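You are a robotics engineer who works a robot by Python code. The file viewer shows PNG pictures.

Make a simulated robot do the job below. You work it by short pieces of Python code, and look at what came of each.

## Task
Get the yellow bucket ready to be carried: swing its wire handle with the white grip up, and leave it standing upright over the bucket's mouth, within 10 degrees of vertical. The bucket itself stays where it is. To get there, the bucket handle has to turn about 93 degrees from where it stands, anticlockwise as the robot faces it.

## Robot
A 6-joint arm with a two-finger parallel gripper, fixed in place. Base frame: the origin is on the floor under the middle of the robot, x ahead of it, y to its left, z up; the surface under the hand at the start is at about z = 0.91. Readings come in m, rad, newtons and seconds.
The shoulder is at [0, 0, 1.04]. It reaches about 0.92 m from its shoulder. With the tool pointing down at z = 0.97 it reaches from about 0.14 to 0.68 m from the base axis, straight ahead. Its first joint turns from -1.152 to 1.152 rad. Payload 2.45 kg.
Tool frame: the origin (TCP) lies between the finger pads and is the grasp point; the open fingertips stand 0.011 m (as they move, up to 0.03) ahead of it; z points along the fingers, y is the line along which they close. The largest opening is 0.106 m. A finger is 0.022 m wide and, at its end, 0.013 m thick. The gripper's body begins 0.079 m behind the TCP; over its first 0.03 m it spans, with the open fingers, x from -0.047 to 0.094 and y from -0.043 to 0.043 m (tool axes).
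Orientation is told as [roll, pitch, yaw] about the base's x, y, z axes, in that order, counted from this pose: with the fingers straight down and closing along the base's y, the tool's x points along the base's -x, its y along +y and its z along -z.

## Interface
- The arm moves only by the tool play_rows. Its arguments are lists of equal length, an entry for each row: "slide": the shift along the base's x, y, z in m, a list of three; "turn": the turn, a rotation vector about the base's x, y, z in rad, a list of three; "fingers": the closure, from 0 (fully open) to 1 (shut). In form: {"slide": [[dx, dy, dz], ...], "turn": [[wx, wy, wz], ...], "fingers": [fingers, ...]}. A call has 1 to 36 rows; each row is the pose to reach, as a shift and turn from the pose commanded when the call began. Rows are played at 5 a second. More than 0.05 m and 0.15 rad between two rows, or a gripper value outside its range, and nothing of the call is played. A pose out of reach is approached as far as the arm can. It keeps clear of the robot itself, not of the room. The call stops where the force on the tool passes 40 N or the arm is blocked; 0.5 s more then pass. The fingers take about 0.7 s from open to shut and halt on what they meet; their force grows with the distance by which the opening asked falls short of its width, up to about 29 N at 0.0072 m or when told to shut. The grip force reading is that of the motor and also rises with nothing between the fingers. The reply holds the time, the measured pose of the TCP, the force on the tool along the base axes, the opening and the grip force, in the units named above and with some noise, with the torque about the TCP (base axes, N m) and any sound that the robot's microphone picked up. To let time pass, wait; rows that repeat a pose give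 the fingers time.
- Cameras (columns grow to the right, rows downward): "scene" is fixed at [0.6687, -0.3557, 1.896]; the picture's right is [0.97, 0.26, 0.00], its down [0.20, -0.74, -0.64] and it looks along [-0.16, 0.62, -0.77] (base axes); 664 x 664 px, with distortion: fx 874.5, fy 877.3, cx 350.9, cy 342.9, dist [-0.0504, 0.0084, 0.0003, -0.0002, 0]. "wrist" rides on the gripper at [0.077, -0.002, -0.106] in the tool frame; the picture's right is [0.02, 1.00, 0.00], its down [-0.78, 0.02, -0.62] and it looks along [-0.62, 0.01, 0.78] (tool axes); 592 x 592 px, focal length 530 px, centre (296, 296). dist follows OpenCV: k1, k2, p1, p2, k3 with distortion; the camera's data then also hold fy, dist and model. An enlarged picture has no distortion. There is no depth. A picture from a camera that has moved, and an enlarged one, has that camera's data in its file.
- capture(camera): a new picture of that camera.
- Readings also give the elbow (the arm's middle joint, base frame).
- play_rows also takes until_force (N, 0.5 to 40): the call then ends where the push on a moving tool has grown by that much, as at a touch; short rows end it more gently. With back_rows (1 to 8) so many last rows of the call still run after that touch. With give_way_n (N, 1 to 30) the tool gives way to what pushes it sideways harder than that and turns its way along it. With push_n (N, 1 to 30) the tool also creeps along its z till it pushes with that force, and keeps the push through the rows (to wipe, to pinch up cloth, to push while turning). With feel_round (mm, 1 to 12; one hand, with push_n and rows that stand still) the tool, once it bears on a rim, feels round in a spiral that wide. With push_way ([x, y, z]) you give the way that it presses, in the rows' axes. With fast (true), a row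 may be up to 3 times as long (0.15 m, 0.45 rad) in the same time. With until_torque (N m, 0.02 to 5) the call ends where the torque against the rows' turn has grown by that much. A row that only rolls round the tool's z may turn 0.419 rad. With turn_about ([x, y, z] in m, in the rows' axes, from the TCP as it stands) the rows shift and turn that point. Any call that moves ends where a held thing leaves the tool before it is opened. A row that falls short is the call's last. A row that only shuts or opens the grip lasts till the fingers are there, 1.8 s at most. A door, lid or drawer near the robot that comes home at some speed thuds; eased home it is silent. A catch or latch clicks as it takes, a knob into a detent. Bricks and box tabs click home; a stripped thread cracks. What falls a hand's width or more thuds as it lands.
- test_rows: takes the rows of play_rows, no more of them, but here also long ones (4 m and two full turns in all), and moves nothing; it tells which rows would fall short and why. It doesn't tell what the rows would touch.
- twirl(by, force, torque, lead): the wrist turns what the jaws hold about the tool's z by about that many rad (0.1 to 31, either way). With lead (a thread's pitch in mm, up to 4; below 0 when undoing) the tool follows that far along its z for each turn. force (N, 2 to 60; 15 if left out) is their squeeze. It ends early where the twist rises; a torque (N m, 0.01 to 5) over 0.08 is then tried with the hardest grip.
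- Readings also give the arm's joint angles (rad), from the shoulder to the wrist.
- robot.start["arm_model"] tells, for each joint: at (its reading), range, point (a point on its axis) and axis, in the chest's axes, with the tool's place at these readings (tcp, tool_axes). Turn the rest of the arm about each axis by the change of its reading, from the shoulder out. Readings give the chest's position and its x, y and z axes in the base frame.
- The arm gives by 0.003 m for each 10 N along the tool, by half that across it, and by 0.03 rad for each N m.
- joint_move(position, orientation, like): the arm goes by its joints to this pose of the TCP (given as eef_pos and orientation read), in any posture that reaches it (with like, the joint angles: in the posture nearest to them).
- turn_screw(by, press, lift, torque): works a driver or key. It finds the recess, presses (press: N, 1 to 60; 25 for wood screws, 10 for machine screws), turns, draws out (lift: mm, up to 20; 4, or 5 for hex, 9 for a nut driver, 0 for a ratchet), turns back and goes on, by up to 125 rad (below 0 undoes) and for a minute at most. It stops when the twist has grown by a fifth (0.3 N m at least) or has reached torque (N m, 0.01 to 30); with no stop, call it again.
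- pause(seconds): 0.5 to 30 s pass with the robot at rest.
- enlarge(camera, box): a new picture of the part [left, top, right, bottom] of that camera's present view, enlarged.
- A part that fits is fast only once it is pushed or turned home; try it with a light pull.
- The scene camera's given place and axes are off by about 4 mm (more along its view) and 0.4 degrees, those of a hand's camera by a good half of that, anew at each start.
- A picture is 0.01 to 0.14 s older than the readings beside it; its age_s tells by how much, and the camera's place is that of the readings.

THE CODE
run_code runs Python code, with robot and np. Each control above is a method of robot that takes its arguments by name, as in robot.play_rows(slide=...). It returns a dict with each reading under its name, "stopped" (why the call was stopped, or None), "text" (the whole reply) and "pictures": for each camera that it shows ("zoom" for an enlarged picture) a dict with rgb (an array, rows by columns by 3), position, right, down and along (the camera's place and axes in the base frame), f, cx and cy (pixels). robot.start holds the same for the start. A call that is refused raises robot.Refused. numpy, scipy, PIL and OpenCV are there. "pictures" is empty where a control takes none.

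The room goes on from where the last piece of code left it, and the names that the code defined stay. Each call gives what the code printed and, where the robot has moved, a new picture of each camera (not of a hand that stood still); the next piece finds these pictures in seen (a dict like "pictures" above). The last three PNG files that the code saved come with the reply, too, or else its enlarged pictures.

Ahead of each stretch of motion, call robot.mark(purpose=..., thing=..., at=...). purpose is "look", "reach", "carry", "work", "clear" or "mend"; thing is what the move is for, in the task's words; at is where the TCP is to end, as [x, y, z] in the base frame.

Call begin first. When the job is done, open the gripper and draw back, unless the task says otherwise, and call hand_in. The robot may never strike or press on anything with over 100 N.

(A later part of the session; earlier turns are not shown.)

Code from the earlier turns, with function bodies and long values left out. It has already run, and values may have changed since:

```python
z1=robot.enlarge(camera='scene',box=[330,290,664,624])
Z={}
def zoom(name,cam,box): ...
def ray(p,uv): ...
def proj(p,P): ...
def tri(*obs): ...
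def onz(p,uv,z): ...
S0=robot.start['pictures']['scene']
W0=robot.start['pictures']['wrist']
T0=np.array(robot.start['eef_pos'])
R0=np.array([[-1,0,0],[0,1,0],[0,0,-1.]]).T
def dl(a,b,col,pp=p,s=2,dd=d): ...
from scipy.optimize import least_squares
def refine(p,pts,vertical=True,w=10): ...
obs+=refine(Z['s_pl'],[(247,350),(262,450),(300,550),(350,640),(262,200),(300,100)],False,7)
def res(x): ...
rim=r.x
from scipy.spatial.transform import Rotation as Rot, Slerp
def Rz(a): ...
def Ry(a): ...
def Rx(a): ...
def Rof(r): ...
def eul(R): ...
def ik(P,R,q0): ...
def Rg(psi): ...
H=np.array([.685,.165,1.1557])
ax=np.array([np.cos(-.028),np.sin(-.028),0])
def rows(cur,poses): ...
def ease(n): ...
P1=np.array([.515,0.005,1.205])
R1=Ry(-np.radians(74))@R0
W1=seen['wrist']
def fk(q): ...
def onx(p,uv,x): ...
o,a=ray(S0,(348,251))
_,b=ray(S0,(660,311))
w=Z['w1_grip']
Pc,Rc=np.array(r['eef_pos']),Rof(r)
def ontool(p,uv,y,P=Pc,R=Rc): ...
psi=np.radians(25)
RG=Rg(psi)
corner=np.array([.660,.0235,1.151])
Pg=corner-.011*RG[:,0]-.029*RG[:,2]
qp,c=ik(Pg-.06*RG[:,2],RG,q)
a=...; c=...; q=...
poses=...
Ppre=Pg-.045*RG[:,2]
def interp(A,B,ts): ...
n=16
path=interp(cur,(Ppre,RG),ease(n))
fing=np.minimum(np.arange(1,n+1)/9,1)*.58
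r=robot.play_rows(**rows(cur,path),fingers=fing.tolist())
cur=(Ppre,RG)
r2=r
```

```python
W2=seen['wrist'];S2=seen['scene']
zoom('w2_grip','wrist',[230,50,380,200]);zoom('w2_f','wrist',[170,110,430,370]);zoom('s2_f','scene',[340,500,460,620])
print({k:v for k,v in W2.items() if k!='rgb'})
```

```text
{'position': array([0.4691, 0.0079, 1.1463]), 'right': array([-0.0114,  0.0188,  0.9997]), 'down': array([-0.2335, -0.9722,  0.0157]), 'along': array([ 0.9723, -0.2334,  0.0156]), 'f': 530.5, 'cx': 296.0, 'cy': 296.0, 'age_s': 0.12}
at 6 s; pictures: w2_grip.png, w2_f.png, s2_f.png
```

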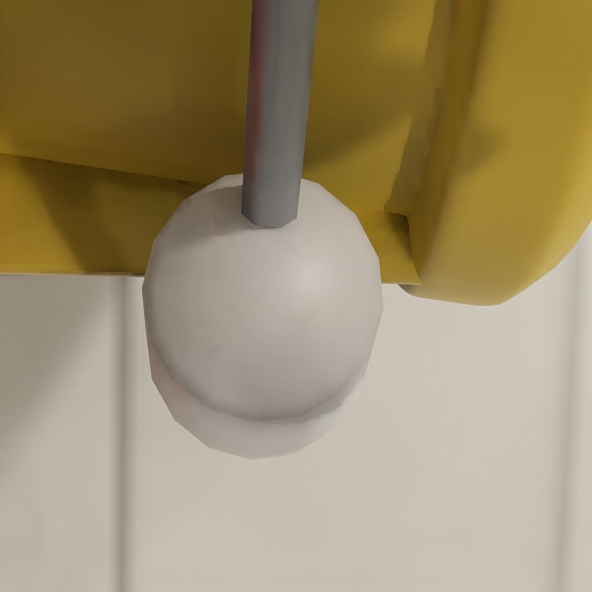

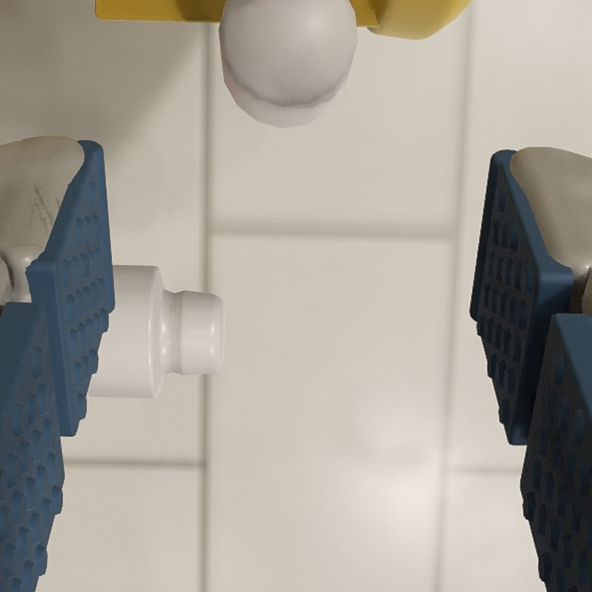

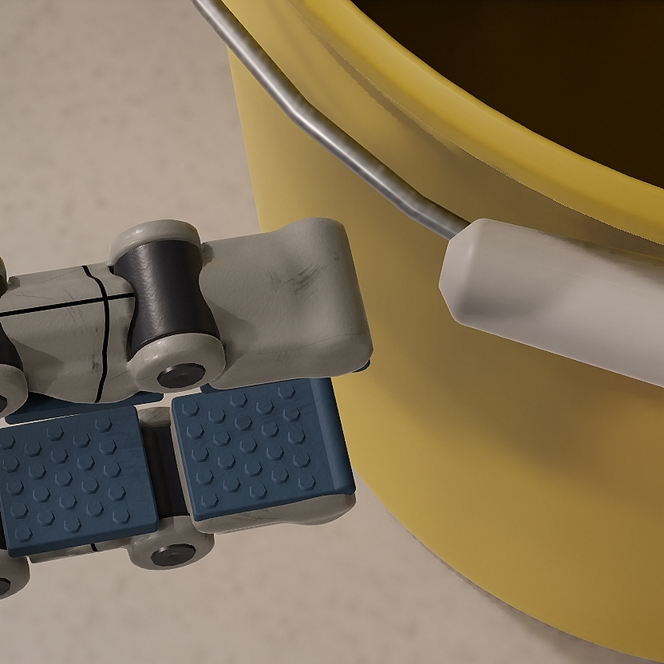

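```python
POSE={'0':(T0,Rof(robot.start)),'1':(Pc,Rc),'2':(np.array(r2['eef_pos']),Rof(r2))}
def adj(p,x):
    s=abs(p['position'][2]-1.896)<1e-3;d=x[:6] if s else x[6:12]
    C=np.c_[p['right'],p['down'],p['along']];C2=C@Rot.from_rotvec(d[3:]).as_matrix()
    q=dict(p);q['position']=p['position']+C@d[:3];q['right'],q['down'],q['along']=C2.T;return q
pts={'wire':[(Z['s_grip'],(110,243)),(Z['w_grip'],(246,197)),(Z['w1_grip'],(278,162)),(Z['w2_grip'],(269,212))],
 'end':[(Z['s_grip'],(116,277)),(Z['w_grip'],(207,208)),(Z['w1_grip'],(215,158)),(Z['w2_grip'],(262,297))],
 'piv':[(Z['s_pl'],(217,207)),(Z['w_piv'],(363,222))],
 'soap':[(S0,(531,643)),(W0,(174,552)),(W1,(223,26)),(Z['w2_f'],(224,333))]}
names=list(pts)
def tp(zt,L):return [('1',Z['w1_f'],(210,74),(.011,-.053,.011)),('1',Z['w1_f'],(271,303),(-.011,-.053,.011)),
 ('1',Z['s1_hand'],(582,203),(-.011,.053,.011)),('1',Z['s1_hand'],(562,238),(.011,.053,.011)),
 ('2',Z['w2_f'],(103,143),(.011,-.022,zt)),('2',Z['w2_f'],(115,312),(-.011,-.022,zt)),('2',Z['w2_f'],(491,153),(.011,.022,zt)),('2',Z['w2_f'],(471,318),(-.011,.022,zt)),
 ('2',Z['w2_f'],(76,434),(-.011,-.0225,zt-L)),('2',Z['w2_f'],(511,443),(-.011,.0225,zt-L)),
 ('2',Z['s2_f'],(356,487),(-.011,-.022,zt)),('2',Z['s2_f'],(192,516),(-.011,-.0225,zt-L)),('2',Z['s2_f'],(172,399),(.011,-.0225,zt-L)),('2',Z['s2_f'],(370,369),(-.011,.022,zt))]
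def rr(p,uv,P,x):
    o,d=ray(adj(p,x),uv);return np.cross(P-o,d)/.0007
def F(x):
    o=[x[:3]/[.004,.004,.006],x[3:6]/.007,x[6:9]/.0025,x[9:12]/.004]
    for i,nm in enumerate(names):
        for p,uv in pts[nm]:o.append(rr(p,uv,x[14+3*i:17+3*i],x)*(.5 if nm=='soap' else 1))
    for k,p,uv,t in tp(x[12],x[13]):o.append(rr(p,uv,POSE[k][0]+POSE[k][1]@np.array(t),x))
    return np.concatenate(o)
sol=least_squares(F,np.r_[np.zeros(12),.027,.029,np.concatenate([tri(*pts[n])[0] for n in names])]);X=sol.x
print(X[:6],X[6:12],X[12:14],np.sqrt(np.mean(sol.fun**2)));PT=dict(zip(names,X[14:].reshape(-1,3)));print(PT)
Pn=PT['piv'];Pf=onz(adj(Z['s_pr'],X),(529,272),Pn[2]);print('far',Pf,(Pn+Pf)/2,np.arctan2(*(Pf-Pn)[1::-1]))
Gf=onz(adj(Z['s_grip'],X),(547,362),PT['wire'][2]);print('wire far',Gf,np.arctan2(*(Gf-PT['wire'])[1::-1]))
ob=[(adj(p,X),uv) for p,uv in obs]
rm=least_squares(lambda x:[np.linalg.norm(onz(p,uv,x[2])[:2]-x[:2])-x[3] for p,uv in ob],rim);print('rim',rm.x,np.abs(rm.fun).max())
w=adj(Z['w2_grip'],X);print('rim edge',onx(w,(490,305),.677),'mid grip',onx(w,(255,459),.683),'end',[onx(w,uv,PT['end'][0]) for uv in((142,295),(383,305),(265,420))])
```

```text
[-0.0018  0.0041 -0.0038  0.0007 -0.0027 -0.0114] [ 0.0002  0.0005  0.0063  0.0016 -0.0043 -0.0011] [0.0305 0.0274] 0.7391459293361707
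{'wire': array([0.6366, 0.0246, 1.1481]), 'end': array([0.6395, 0.0185, 1.1478]), 'piv': array([0.5366, 0.1653, 1.156 ]), 'soap': array([ 0.7492, -0.0392,  1.1348])}
far [0.8294 0.1597 1.156 ] [0.683  0.1625 1.156 ] -0.01914454260127333
wire far [0.7245 0.0227 1.1481] -0.022001634734826244
rim [0.6834 0.1616 1.1759 0.1356] 0.00019187768958259244
rim edge [0.677  0.0213 1.1689] mid grip [0.683  0.0071 1.1475] end [array([0.6395, 0.0186, 1.1386]), array([0.6395, 0.0183, 1.1567]), array([0.6395, 0.0097, 1.148 ])]
at 6 s; pictures: none, as the robot has not moved
```

```python
corner=np.array([.658,.0222,1.148])
Pg=corner-.011*RG[:,0]-.030*RG[:,2];print(Pg)
robot.mark(purpose='reach',thing='white grip of the bucket handle',at=Pg.tolist())
n=7;path=interp(cur,(Pg,RG),ease(n))
r=robot.play_rows(**rows(cur,path),fingers=np.linspace(.6,.69,n).tolist(),until_force=3);print(r['text'])
cur=(Pg,RG);r3=r
zoom('w3','wrist',[200,100,400,300]);zoom('s3','scene',[380,490,530,640])
```

```text
[ 0.6355 -0.0004  1.148 ]
time: 8.1
eef_pos: [0.6359, -0.0015, 1.1471]
orientation: [1.571, -0.002, -1.136]
contact_force: [0.5, -0.4, -0.2]
ft_torque: [0.02, 0.01, 0.03]
grip_width: 0.0328
grip_force: 0.1
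joint angles: [0.218, 0.386, 0.0, 2.25, 1.573, 0.653, -0.003]
elbow: [0.1135, -0.0241, 1.3284]
joints allow a turn about the tool's z of: [2.967, -2.967]
chest position: [-0.0007, 0.0001, 1.04]
chest axes: [[1.0, 0.0, 0.0], [0.0, 1.0, 0.0], [0.0, 0.0, 1.0]]
at 8 s; pictures: scene, wrist, w3.png, s3.png
```

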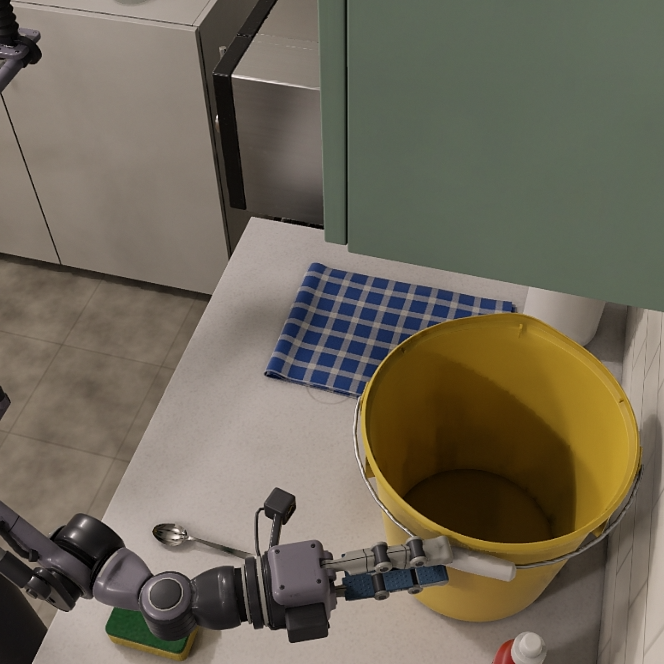

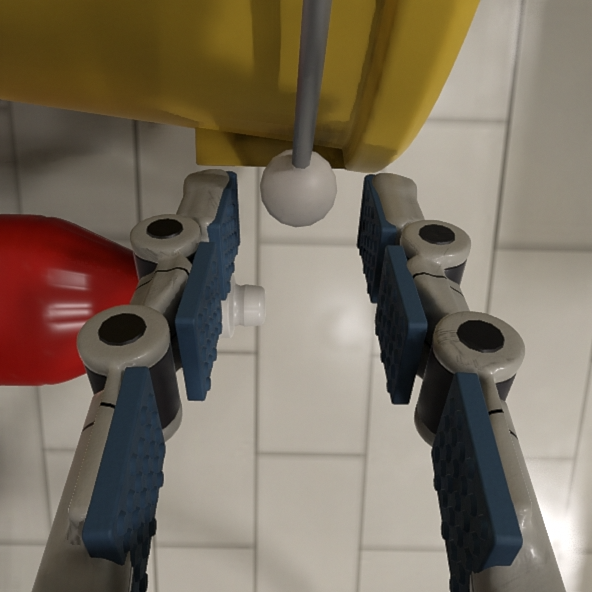

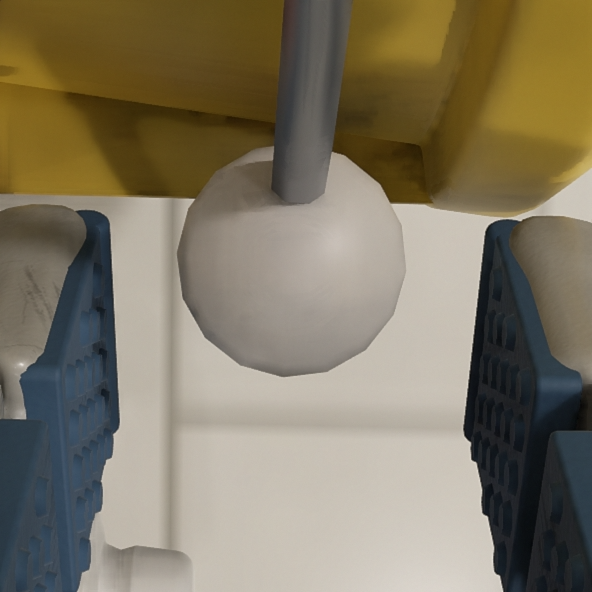

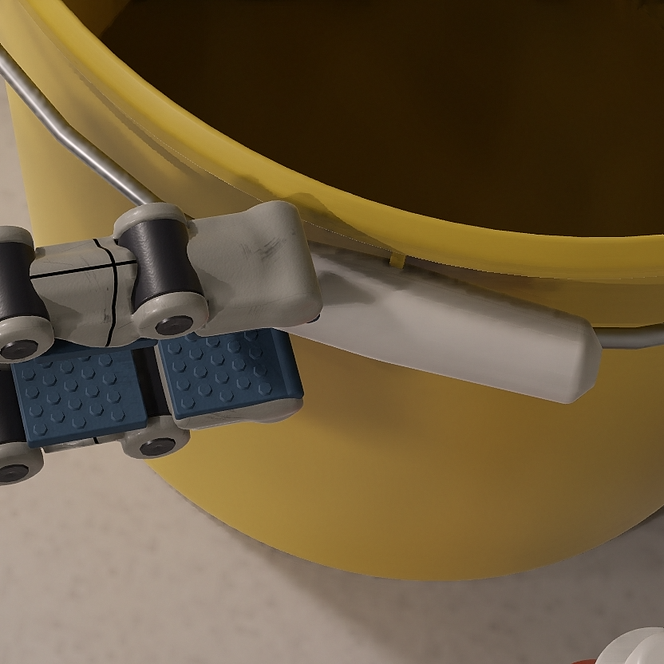

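```python
Pg2=Pg+np.array([0,.0012,0.0003])
robot.mark(purpose='reach',thing='white grip of the bucket handle',at=Pg2.tolist())
r=robot.play_rows(**rows(cur,[(Pg2,RG)]*3),fingers=[.77,.855,.855]);print(r['text']);cur=(Pg2,RG)
H=np.array([.683,.163,1.1557]);ax=np.array([np.cos(-.021),np.sin(-.021),0])
def arc(deg):
    M=Rot.from_rotvec(-ax*np.radians(deg)).as_matrix();return (H+M@(Pg2-H),M@RG)
if r['stopped'] is None and r['grip_width']>.014 and r['grip_force']>1.5:
    robot.mark(purpose='work',thing='bucket handle',at=arc(93)[0].tolist())
    n=10;path=[arc(30*t) for t in ease(n)]
    r=robot.play_rows(**rows(cur,path),fingers=[.855]*n,until_force=8);print(r['text']);cur=path[-1]
```

```text
time: 9.0
eef_pos: [0.6352, -0.0, 1.149]
orientation: [1.571, 0.0, -1.136]
contact_force: [0.0, 0.1, -0.1]
mean force: [0.23, -0.14, 0.33]
ft_torque: [-0.02, 0.03, -0.03]
grip_width: 0.0191
grip_force: 14.1
joint angles: [0.216, 0.386, 0.0, 2.251, 1.573, 0.651, -0.003]
elbow: [0.1135, -0.0241, 1.3284]
joints allow a turn about the tool's z of: [2.967, -2.967]
chest position: [-0.0007, 0.0001, 1.04]
chest axes: [[1.0, 0.0, 0.0], [0.0, 1.0, 0.0], [0.0, 0.0, 1.0]]
time: 12.9
eef_pos: [0.6351, 0.0193, 1.2313]
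orientation: [1.325, -0.467, -1.075]
contact_force: [-0.5, 0.6, -1.5]
ft_torque: [0.01, 0.04, 0.0]
grip_width: 0.0191
grip_force: 13.8
joint angles: [0.147, 0.18, 0.0, 1.805, 1.157, 0.569, -0.126]
elbow: [0.0542, -0.0079, 1.3484]
joints allow a turn about the tool's z of: [3.142, -2.793]
chest position: [-0.0007, 0.0001, 1.04]
chest axes: [[1.0, 0.0, 0.0], [0.0, 1.0, 0.0], [0.0, 0.0, 1.0]]
at 13 s; pictures: scene, wrist
```

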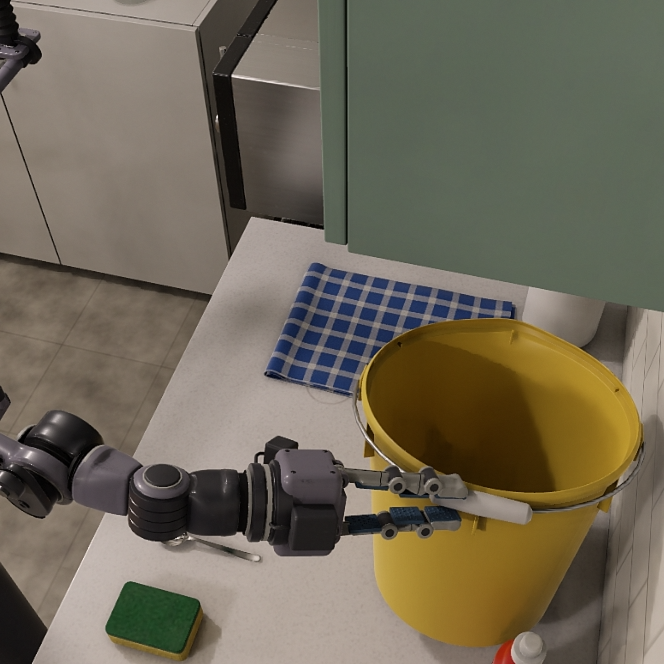

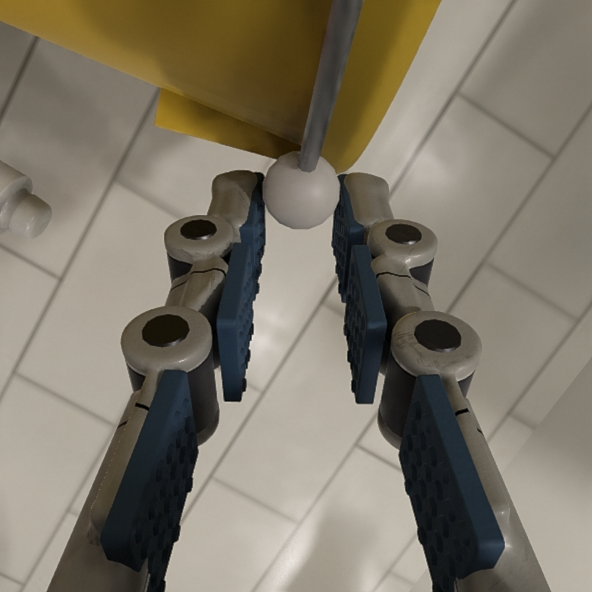

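```python
r4=r;W4=seen['wrist'];S4=seen['scene']
zoom('w4','wrist',[140,0,440,300]);zoom('s4','scene',[330,300,664,664]);zoom('s4g','scene',[430,450,560,580])
```

```text
at 13 s; pictures: w4.png, s4.png, s4g.png
```

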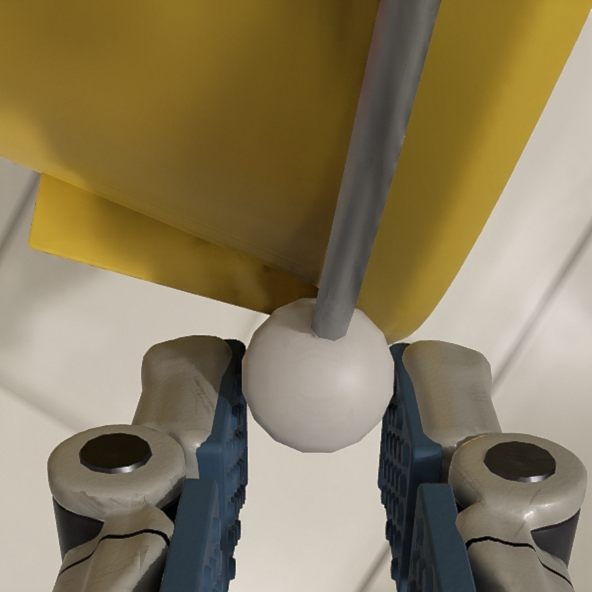

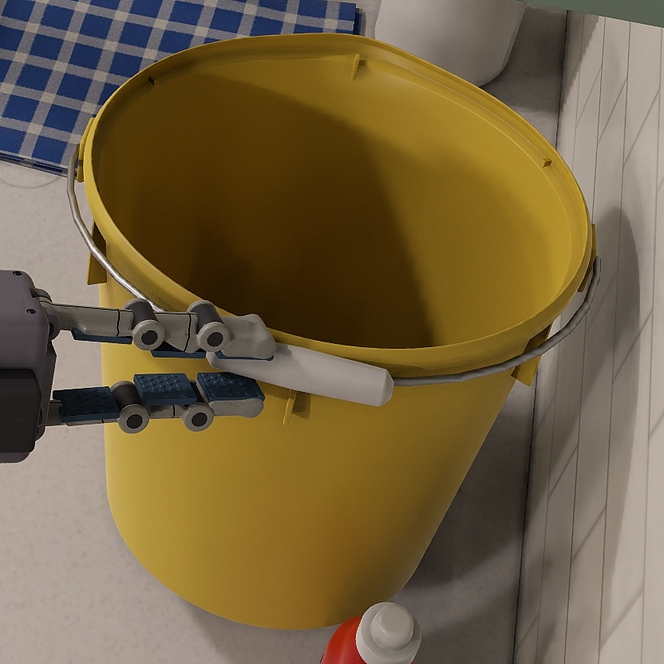

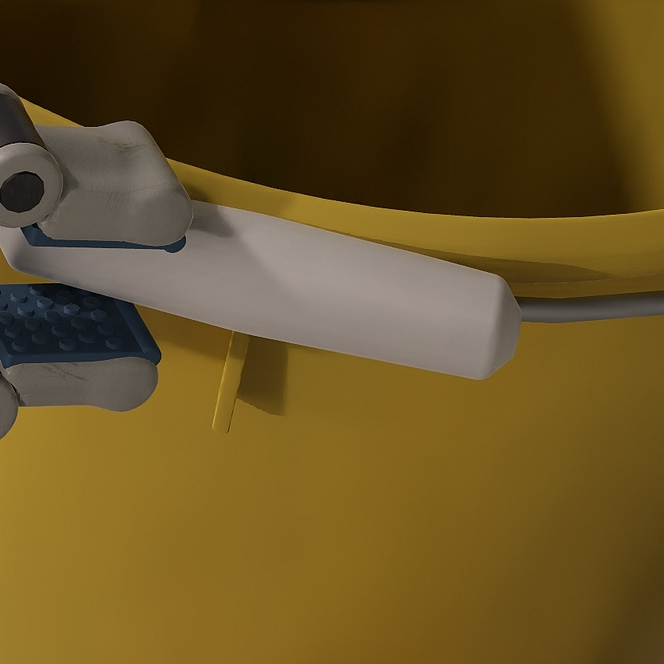

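```python
robot.mark(purpose='mend',thing='yellow bucket',at=cur[0].tolist())
r=robot.pause(seconds=1.5);print(r['text'])
zoom('w5','wrist',[140,0,440,300]);zoom('s5','scene',[330,300,664,664])
print(np.abs(Z['w5']['rgb'].astype(float)-Z['w4']['rgb']).mean())
```

```text
time: 14.4
eef_pos: [0.6353, 0.0193, 1.2313]
orientation: [1.325, -0.467, -1.075]
contact_force: [-0.4, -0.1, -2.9]
mean force: [-0.1, 0.33, -2.33]
ft_torque: [0.06, 0.08, 0.03]
grip_width: 0.0191
grip_force: 13.6
joint angles: [0.147, 0.18, 0.0, 1.805, 1.157, 0.569, -0.126]
elbow: [0.0542, -0.0079, 1.3484]
chest position: [-0.0007, 0.0001, 1.04]
chest axes: [[1.0, 0.0, 0.0], [0.0, 1.0, 0.0], [0.0, 0.0, 1.0]]
7.483706362612613
at 14 s; pictures: scene, wrist, w5.png, s5.png
```

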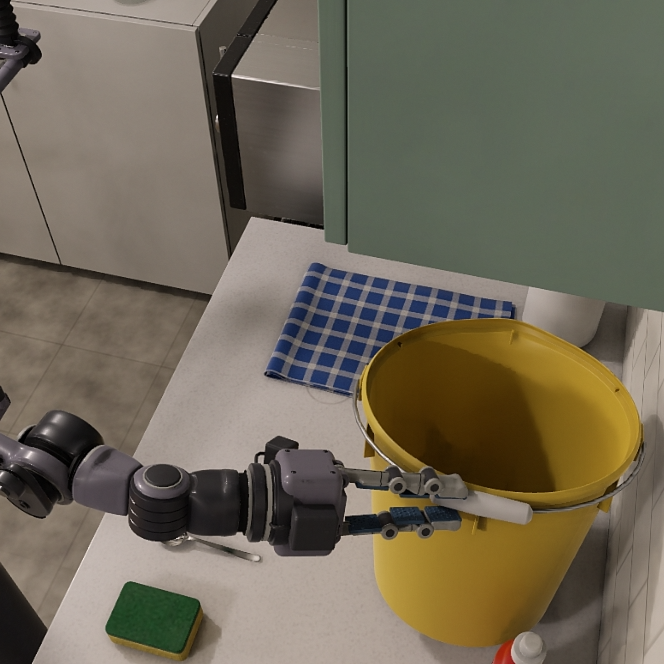

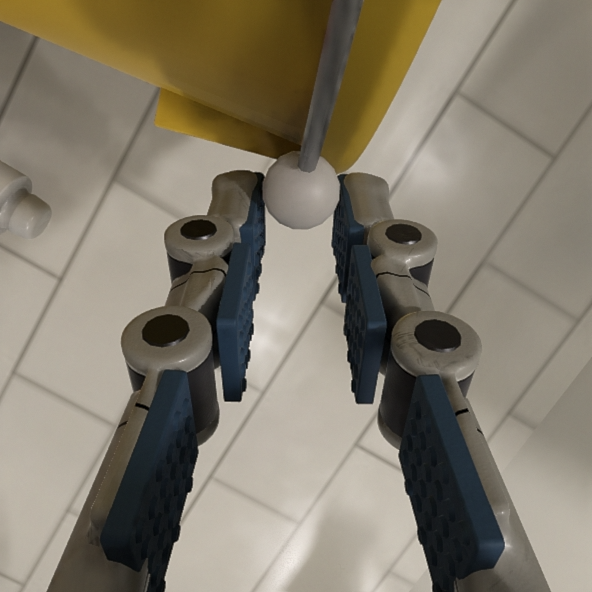

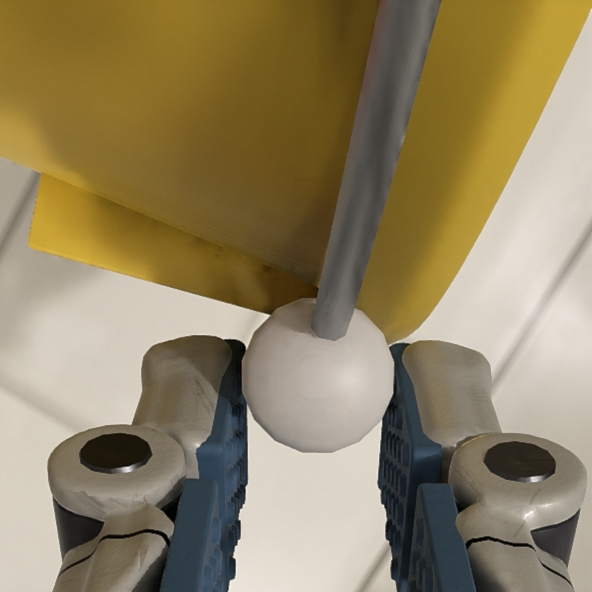

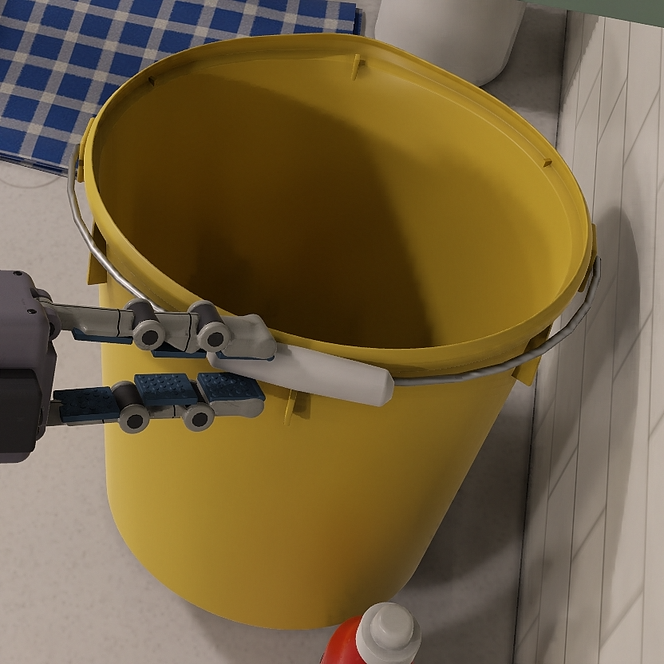

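```python
z0=adj(z1['pictures']['zoom'],X);s4=adj(Z['s4'],X);s4g=adj(Z['s4g'],X);w4=adj(Z['w4'],X)
C0=np.array([.6834,.1616,.91])
print('base r',[np.linalg.norm(onz(z0,uv,.913)[:2]-C0[:2]) for uv in ((290,656),(200,628),(370,640),(150,583))],[np.linalg.norm(onz(adj(W0,X),uv,.913)[:2]-C0[:2]) for uv in ((420,220),(350,238),(480,240))])
ribb,e=tri((adj(Z['w2_f'],X),(96,18)),(adj(Z['w_grip'],X),(268,171)));print('rib bottom',ribb,e)
ribb=onx(adj(Z['w2_f'],X),(96,18),.680);print(ribb)
feat=[(onz(z0,(144,117),1.171),s4,(153,80)),(onz(z0,(377,70),1.171),s4,(359,55)),(onz(z0,(577,218),1.171),s4,(548,162)),
      (onz(z0,(58,212),1.156),s4,(78,146)),(onz(z0,(618,345),1.156),s4,(597,258)),(ribb,s4g,(218,432)),(ribb,w4,(29,247))]
rimobs=refine(Z['s4g'],[(200,169),(300,193),(400,209),(500,217),(600,215),(655,211)])
def G(x):
    M=Rot.from_rotvec(x[3:]).as_matrix();o=[]
    for P,p,uv in feat:
        a,d=ray(p,uv);o.append(np.cross(C0+x[:3]+M@(P-C0)-a,d))
    c=C0+x[:3]+M@[0,0,.266]
    for p,uv in rimobs:
        a,d=ray(adj(p,X),uv);Q=a+d*((c-a)@M[:,2])/(d@M[:,2]);o.append([np.linalg.norm(Q-c)-.1356])
    return np.concatenate(o)*1000
g=least_squares(G,[0,-.05,.03,-.3,0,0]);print(g.x[:3],np.degrees(g.x[3:]),np.abs(g.fun).max())
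M=Rot.from_rotvec(g.x[3:]).as_matrix()
for b in (.09,.1,.105):
    E=np.array([C0+g.x[:3]+M@[b*np.cos(t),b*np.sin(t),0] for t in np.linspace(0,6.283,360)]);print(b,E[E[:,2].argmin()],C0[1]+b)
print('hinge now',C0+g.x[:3]+M@(H-C0))
```

```text
base r [np.float64(0.10254261115198339), np.float64(0.10107977141915825), np.float64(0.10364633273022705), np.float64(0.100415111712376)] [np.float64(0.10343399288830372), np.float64(0.10357344280610335), np.float64(0.10187057892936996)]
rib bottom [0.6795 0.0244 1.1167] [np.float64(0.0007493284956680347), np.float64(0.0007493284956680501)]
[0.68   0.0238 1.1169]
[-0.003  -0.06    0.0273] [-16.6109   0.0905   1.4317] 1.458177608041844
0.09 [0.6794 0.1879 0.9116] 0.2516
0.1 [0.6793 0.1974 0.9088] 0.2616
0.105 [0.6792 0.2022 0.9073] 0.2666
hinge now [0.6795 0.1732 1.1724]
at 14 s; pictures: none, as the robot has not moved
```

```python
gb=g.x.copy();Mb=Rot.from_rotvec(gb[3:]).as_matrix();Cb=C0+gb[:3]
Ph,Rh=np.array(r['eef_pos']),Rof(r)
for nm,t in (('upper pad',(.011,.0095,.031)),('upper back',(.011,.0225,.029)),('lower pad',(.011,-.0095,.031)),('lower back',(.011,-.0225,.029))):
    Q=Mb.T@(Ph+Rh@np.array(t)-Cb);print(nm,Q,'radial',np.hypot(*Q[:2]),'z',Q[2]+.91)
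w0=adj(W0,X)
soapR=[onx(w0,uv,.749) for uv in ((246,350),(243,385),(238,420),(236,455),(220,480),(200,510))]
soapL=[onx(w0,uv,.749) for uv in ((174,350),(169,385),(156,420),(152,450),(160,480),(164,510))]
print(np.array(soapR),np.array(soapL))
b=.102
def bpose(th,ye,s):
    # tilt th (deg), far-edge y, s = share of yaw/x error left
    M=Rz(gb[5]*s)@Rx(-np.radians(th));E=np.array([C0[0]+(.6793-C0[0])*s,ye,.9083]);return E-M@[0,b,0],M
for th in (16.6,10,6,0):
    c,M=bpose(th,.1993,1);m=9
    for a,l in zip(soapR,soapL):
        hw=(a[1]-l[1])/2
        for t in np.linspace(0,6.28,40):
            Q=M.T@(np.array([.749+min(hw,.025)*np.cos(t),(a[1]+l[1])/2+hw*np.sin(t),a[2]])-c)
            m=min(m,np.hypot(*Q[:2])-(b+.029*max(Q[2],0)/.245))
    print(th,c,'soap clearance',m)
zoom('w5z','wrist',[300,130,400,230])
```

```text
upper pad [-0.0246 -0.1377  0.262 ] radial 0.13985355383185075 z 1.171955702469968
upper back [-0.0262 -0.1355  0.2748] radial 0.13796608950586486 z 1.1848137346672187
lower pad [-0.0248 -0.1421  0.2435] radial 0.14422467171168285 z 1.1534721431806845
lower back [-0.0268 -0.1459  0.231 ] radial 0.14830411752655218 z 1.1410368837189158
[[ 0.749  -0.002   0.9102]
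 [ 0.749  -0.0011  0.9613]
 [ 0.749  -0.0023  1.0058]
 [ 0.749  -0.0005  1.0449]
 [ 0.749  -0.012   1.0703]
 [ 0.749  -0.0251  1.0981]] [[ 0.749  -0.0806  0.9122]
 [ 0.749  -0.0764  0.963 ]
 [ 0.749  -0.0802  1.0074]
 [ 0.749  -0.0768  1.041 ]
 [ 0.749  -0.0634  1.0712]
 [ 0.749  -0.0545  1.0985]]
16.6 [0.6817 0.1016 0.9374] soap clearance 0.008440878576323016
10 [0.6818 0.0989 0.926 ] soap clearance 0.012977601271777467
6 [0.6818 0.0979 0.919 ] soap clearance 0.01218958453166731
0 [0.6818 0.0973 0.9083] soap clearance -0.002120188283056698
at 14 s; pictures: w5z.png
```

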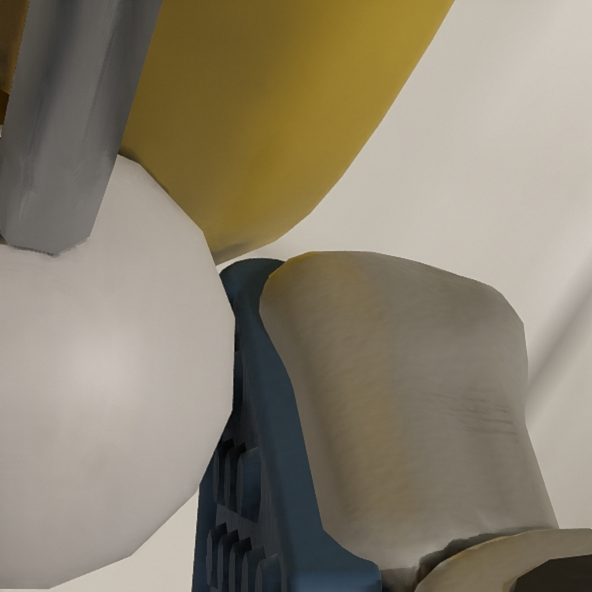

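```python
c_a,M_a=bpose(16.6,.1993,1);Pa,Ra=cur
def hand(th,ye,s):
    c,M=bpose(th,ye,s);D=M@M_a.T;return (c+D@(Pa-c_a),D@Ra)
keys=[(15.6,.1993),(14.2,.1993),(12.6,.1993),(11,.1993),(9.4,.1993),(7.9,.1995),(6.6,.2),(5.6,.202),(5,.206),(4.6,.211),(4.3,.216),(4,.221)]
path=[hand(th,ye,1-(ye-.1993)/.0643) for th,ye in keys];print(np.array([p for p,_ in path]))
robot.mark(purpose='mend',thing='yellow bucket',at=hand(0,.2636,0)[0].tolist())
r=robot.play_rows(**rows(cur,path),fingers=[.855]*len(path),until_force=8);print(r['text'])
if r['stopped'] is None: cur=path[-1]
zoom('w6','wrist',[140,0,440,300]);zoom('s6','scene',[330,300,664,664])
```

```text
[[ 0.636   0.0133  1.2277]
 [ 0.6362  0.0056  1.2231]
 [ 0.6364 -0.0031  1.2176]
 [ 0.6366 -0.0117  1.2119]
 [ 0.6368 -0.0201  1.2059]
 [ 0.637  -0.0276  1.2001]
 [ 0.6372 -0.0337  1.1949]
 [ 0.6372 -0.0366  1.1908]
 [ 0.6372 -0.0355  1.1883]
 [ 0.6371 -0.0323  1.1866]
 [ 0.6369 -0.0287  1.1853]
 [ 0.6368 -0.0251  1.184 ]]
time: 18.4
eef_pos: [0.6383, -0.0256, 1.1853]
orientation: [1.42, -0.269, -1.116]
contact_force: [-0.2, -0.5, 0.4]
ft_torque: [0.04, 0.0, -0.03]
grip_width: 0.0188
grip_force: 13.2
joint angles: [0.26, 0.281, 0.0, 2.011, 1.342, 0.688, -0.093]
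elbow: [0.0842, -0.0212, 1.3409]
joints allow a turn about the tool's z of: [2.967, -2.793]
chest position: [-0.0007, 0.0001, 1.04]
chest axes: [[1.0, 0.0, 0.0], [0.0, 1.0, 0.0], [0.0, 0.0, 1.0]]
at 18 s; pictures: scene, wrist, w6.png, s6.png
```

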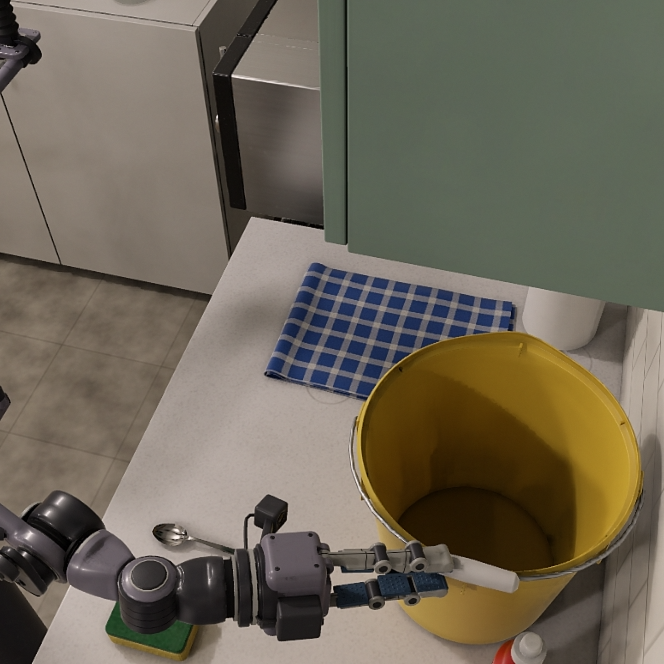

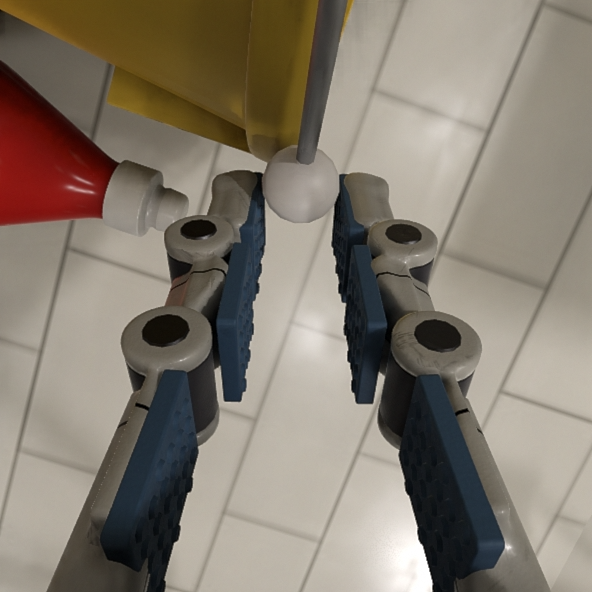

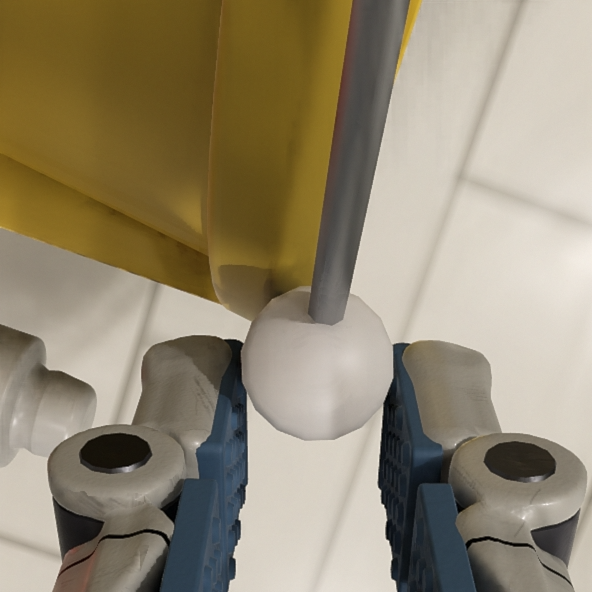

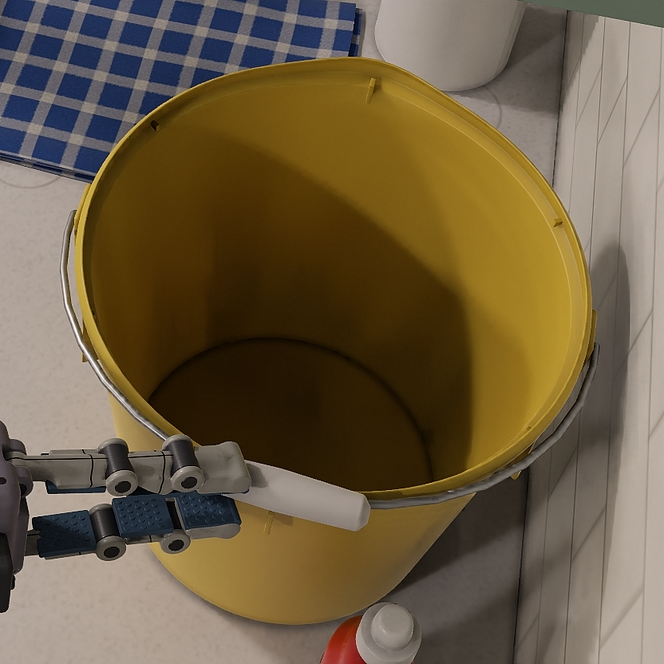

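```python
r6=r
BF=[onz(z0,(144,117),1.171),onz(z0,(377,70),1.171),onz(z0,(577,218),1.171),onz(z0,(58,212),1.156),onz(z0,(618,345),1.156)]
def fitb(p,uvs,extra=(),base=(),x0=(0,-.03,0,0,0,0)):
    p=adj(p,X)
    def G(x):
        M=Rot.from_rotvec(x[3:]).as_matrix();o=[]
        for P,pp,uv in [(P,p,uv) for P,uv in zip(BF,uvs) if uv]+list(extra):
            a,d=ray(pp,uv);o.append(np.cross(C0+x[:3]+M@(P-C0)-a,d))
        c=C0+x[:3]+M@[0,0,.003]
        for uv in base:
            a,d=ray(p,uv);Q=a+d*((c-a)@M[:,2])/(d@M[:,2]);o.append([np.linalg.norm(Q-c)-.1025])
        return np.concatenate(o)*1000
    g=least_squares(G,x0);print('shift',g.x[:3],'deg',np.degrees(g.x[3:]),'res',np.abs(g.fun).max());return g.x
g6=fitb(Z['s6'],[(154,123),(374,80),(559,221),(74,211),(596,344)],[(ribb,adj(Z['s6'],X),(267,533)),(ribb,adj(seen['wrist'],X),(108,103))],[(290,624)])
w6=adj(Z['w6'],X);print('grip end',onx(w6,(317,363),.643))
s6=adj(Z['s6'],X);print(onz(s6,(369,504),1.18))
zoom('s6g','scene',[400,510,540,650])
```

```text
shift [ 0.0008 -0.0262 -0.0014] deg [-0.1059  0.6065 -0.2081] res 0.7303293969481706
grip end [ 0.643  -0.0049  1.179 ]
[ 0.7262 -0.0039  1.18  ]
at 18 s; pictures: s6g.png
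```

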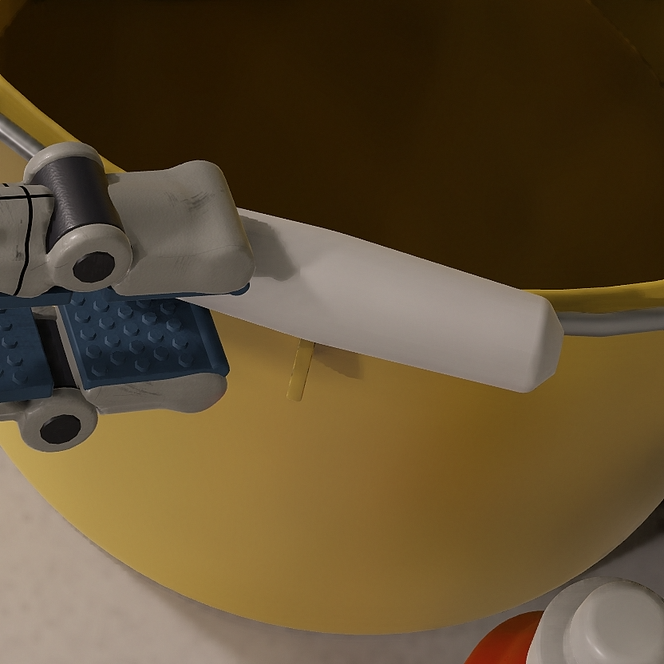

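```python
Pb,Rb=cur
Hn=np.array([.6838,.1378,1.1555])   # hinge now
def arc2(dy,deg):
    M=Rot.from_rotvec(-ax*np.radians(deg)).as_matrix();return (Hn+[0,dy,0]+M@(Pb-Hn),M@Rb)
keys=[(.003,0),(.008,0),(.013,0),(.018,0),(.023,.3),(.026,1.5),(.026,3.3),(.026,5.1),(.026,6.9),(.026,8.7),(.026,10.5),(.026,12.3),(.026,14)]
path=[arc2(*k) for k in keys]
robot.mark(purpose='mend',thing='yellow bucket',at=path[-1][0].tolist())
r=robot.play_rows(**rows(cur,path),fingers=[.855]*len(path),until_force=5);print(r['text'])
if r['stopped'] is None: cur=path[-1]
zoom('w7','wrist',[140,0,440,300]);zoom('s7','scene',[330,290,664,624])
```

```text
time: 21.4
eef_pos: [0.6377, 0.0122, 1.2227]
orientation: [1.302, -0.483, -1.078]
contact_force: [-0.5, -1.4, -0.9]
ft_torque: [-0.11, 0.06, 0.0]
grip_width: 0.0188
grip_force: 13.9
joint angles: [0.152, 0.188, 0.0, 1.817, 1.117, 0.565, -0.108]
elbow: [0.059, -0.0095, 1.3453]
joints allow a turn about the tool's z of: [2.967, -2.793]
chest position: [-0.0007, 0.0001, 1.04]
chest axes: [[1.0, 0.0, 0.0], [0.0, 1.0, 0.0], [0.0, 0.0, 1.0]]
at 21 s; pictures: scene, wrist, w7.png, s7.png
```

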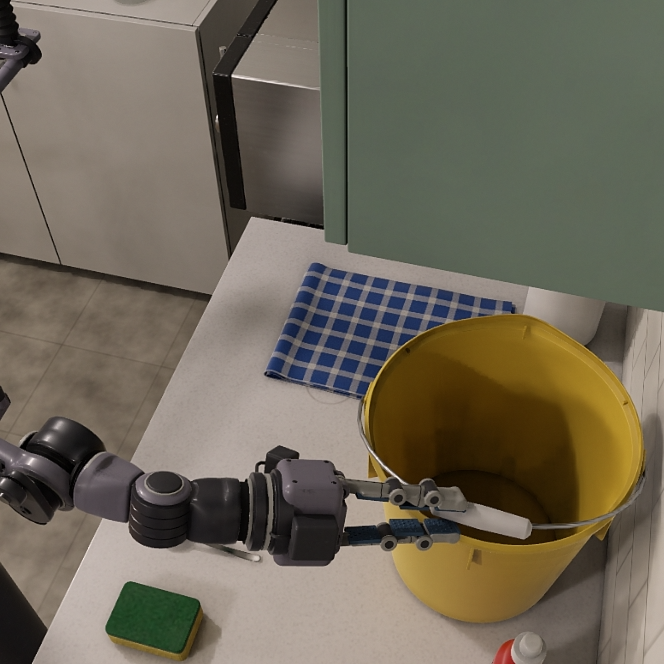

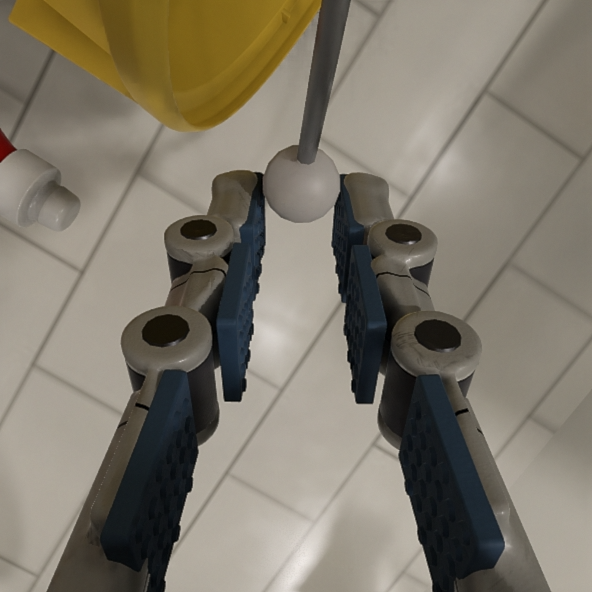

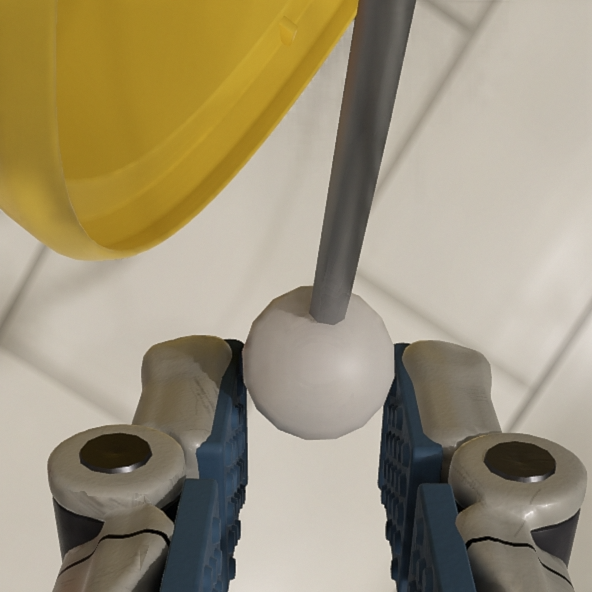

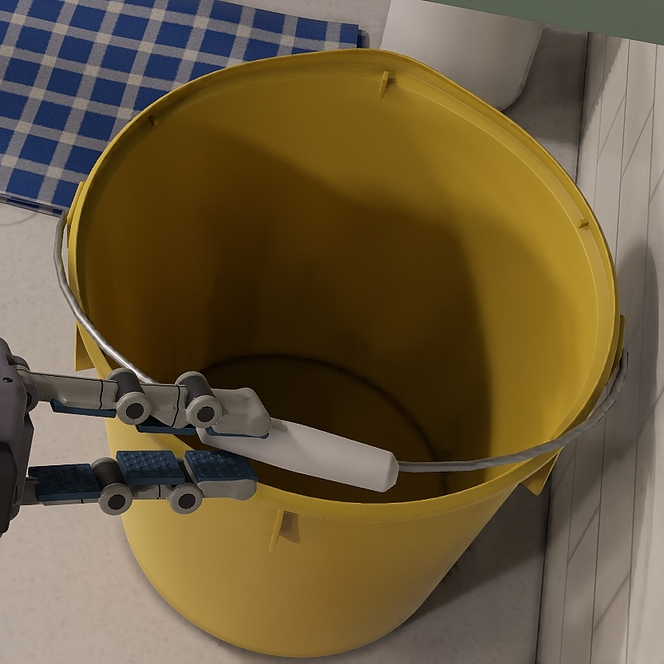

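```python
g7=fitb(Z['s7'],[(152,117),(386,73),(585,223),(66,212),(625,350)],[(ribb,adj(Z['s7'],X),(272,550)),(ribb,adj(seen['wrist'],X),(11,10))],[(295,657)],x0=np.zeros(6))
w7=adj(Z['w7'],X);ge=onx(w7,(318,363),.643);print('grip end',ge)
print('far end',onz(adj(Z['s7'],X),(396,472),ge[2]))
Hc=np.array([.683,.1625,1.156])+[g7[0],g7[1],0];v=ge-Hc;v-=ax*(v@ax);print(v,np.linalg.norm(v),np.degrees(np.arctan2(v[2],-v[1])))
print(cur[0],r['eef_pos'])
```

```text
shift [ 0.0022  0.0005 -0.0015] deg [-0.1104  0.4302 -0.3924] res 0.3761227969393821
grip end [0.643  0.0296 1.2139]
far end [0.7267 0.0271 1.2139]
[-0.0028 -0.1342  0.0579] 0.14620600107361886 23.328679122960473
[0.637  0.0127 1.2228] [0.6377, 0.0122, 1.2227]
at 21 s; pictures: none, as the robot has not moved
```

```python
Pb,Rb=cur;Hn=np.array([.686,.1628,1.1558]);ax=np.array([np.cos(-.027),np.sin(-.027),0])
n=24;path=[arc2(0,66.7*t) for t in ease(n)]
robot.mark(purpose='work',thing='bucket handle',at=path[-1][0].tolist())
r=robot.play_rows(**rows(cur,path),fingers=[.855]*n,until_force=9);print(r['text'])
if r['stopped'] is None: cur=path[-1]
zoom('w8','wrist',[140,0,440,300]);zoom('s8','scene',[330,290,664,624])
```

```text
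time: 29.6
eef_pos: [0.6417, 0.1651, 1.3211]
orientation: [-0.309, -1.098, 0.247]
contact_force: [-0.6, -0.3, -1.7]
ft_torque: [-0.02, 0.01, -0.01]
grip_width: 0.0188
grip_force: 13.8
joint angles: [-0.401, 0.33, 0.0, 1.276, -0.785, 0.66, 0.747]
elbow: [0.0952, 0.0417, 1.3337]
joints allow a turn about the tool's z of: [2.269, -3.665]
chest position: [-0.0007, 0.0001, 1.04]
chest axes: [[1.0, 0.0, 0.0], [0.0, 1.0, 0.0], [0.0, 0.0, 1.0]]
at 30 s; pictures: scene, wrist, w8.png, s8.png
```

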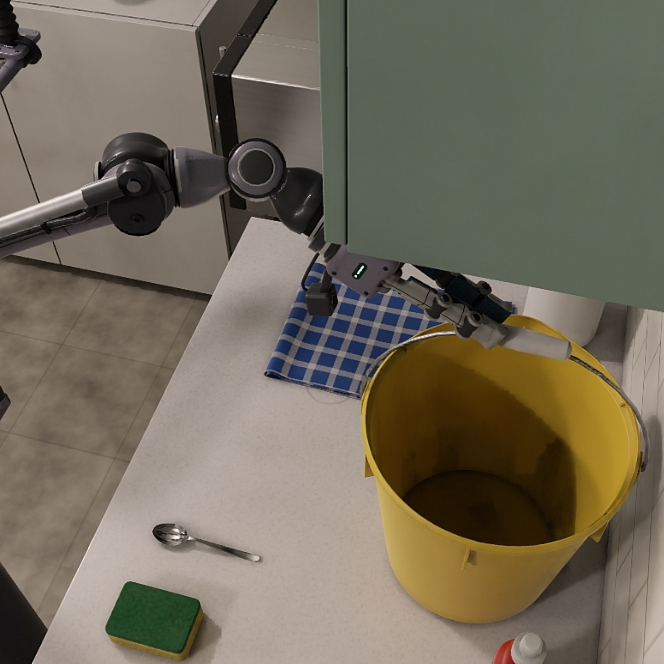

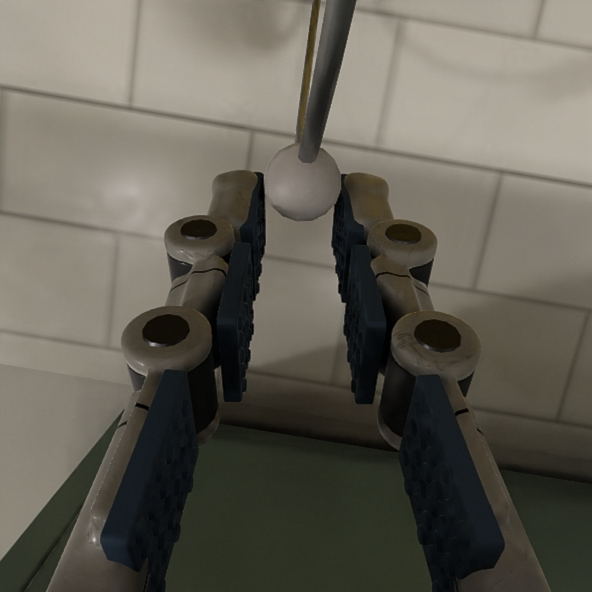

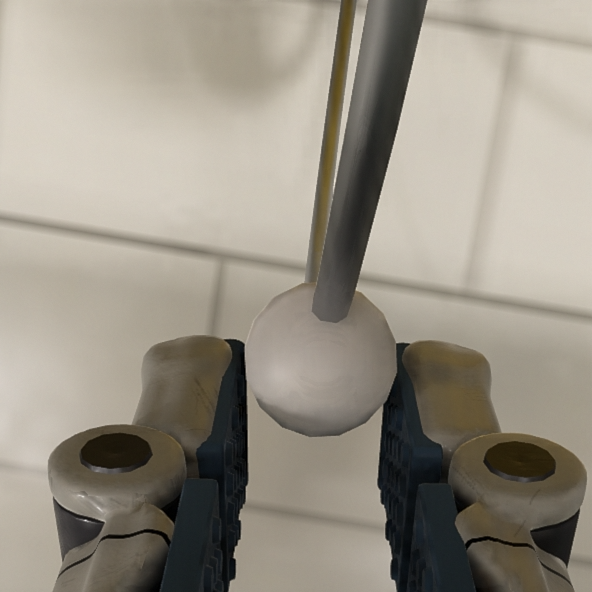

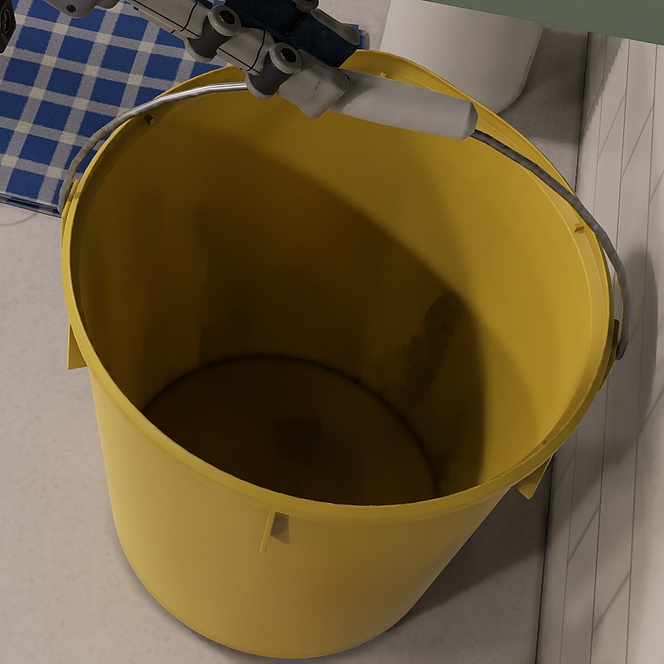

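```python
g8=fitb(Z['s8'],[(148,116),None,(582,228),(64,211),(620,355)],[(ribb,adj(Z['s8'],X),(262,551))],[(290,658)],x0=np.zeros(6))
ge=onx(adj(Z['w8'],X),(321,359),.645);print('grip end',ge,'far',onz(adj(Z['s8'],X),(474,121),ge[2]))
Hc=np.array([.683,.1625,1.156])+[g8[0],g8[1],0];v=ge-Hc;v-=ax*(v@ax);ang=np.degrees(np.arctan2(v[2],-v[1]));print(v,ang)
if abs(ang-90)<3:
    robot.mark(purpose='clear',thing='bucket handle',at=[.50,.165,1.32])
    r=robot.play_rows(**rows(cur,[cur]*2),fingers=[.72,.5]);print(r['text'])
```

```text
shift [ 0.0002 -0.0005 -0.0014] deg [ 0.116   0.3387 -1.2634] res 1.0429484578591275
grip end [0.645  0.1637 1.3003] far [0.729  0.1611 1.3003]
[0.     0.0007 0.1443] 90.26048426749334
time: 30.8
eef_pos: [0.6409, 0.166, 1.3216]
orientation: [-0.311, -1.098, 0.248]
contact_force: [0.4, 0.6, 0.5]
mean force: [0.16, 0.03, -0.53]
ft_torque: [0.0, 0.03, 0.03]
grip_width: 0.0522
grip_force: 0.1
joint angles: [-0.401, 0.332, 0.0, 1.272, -0.785, 0.661, 0.745]
elbow: [0.0952, 0.0417, 1.3337]
joints allow a turn about the tool's z of: [2.269, -3.665]
chest position: [-0.0007, 0.0001, 1.04]
chest axes: [[1.0, 0.0, 0.0], [0.0, 1.0, 0.0], [0.0, 0.0, 1.0]]
at 31 s; pictures: scene, wrist
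```

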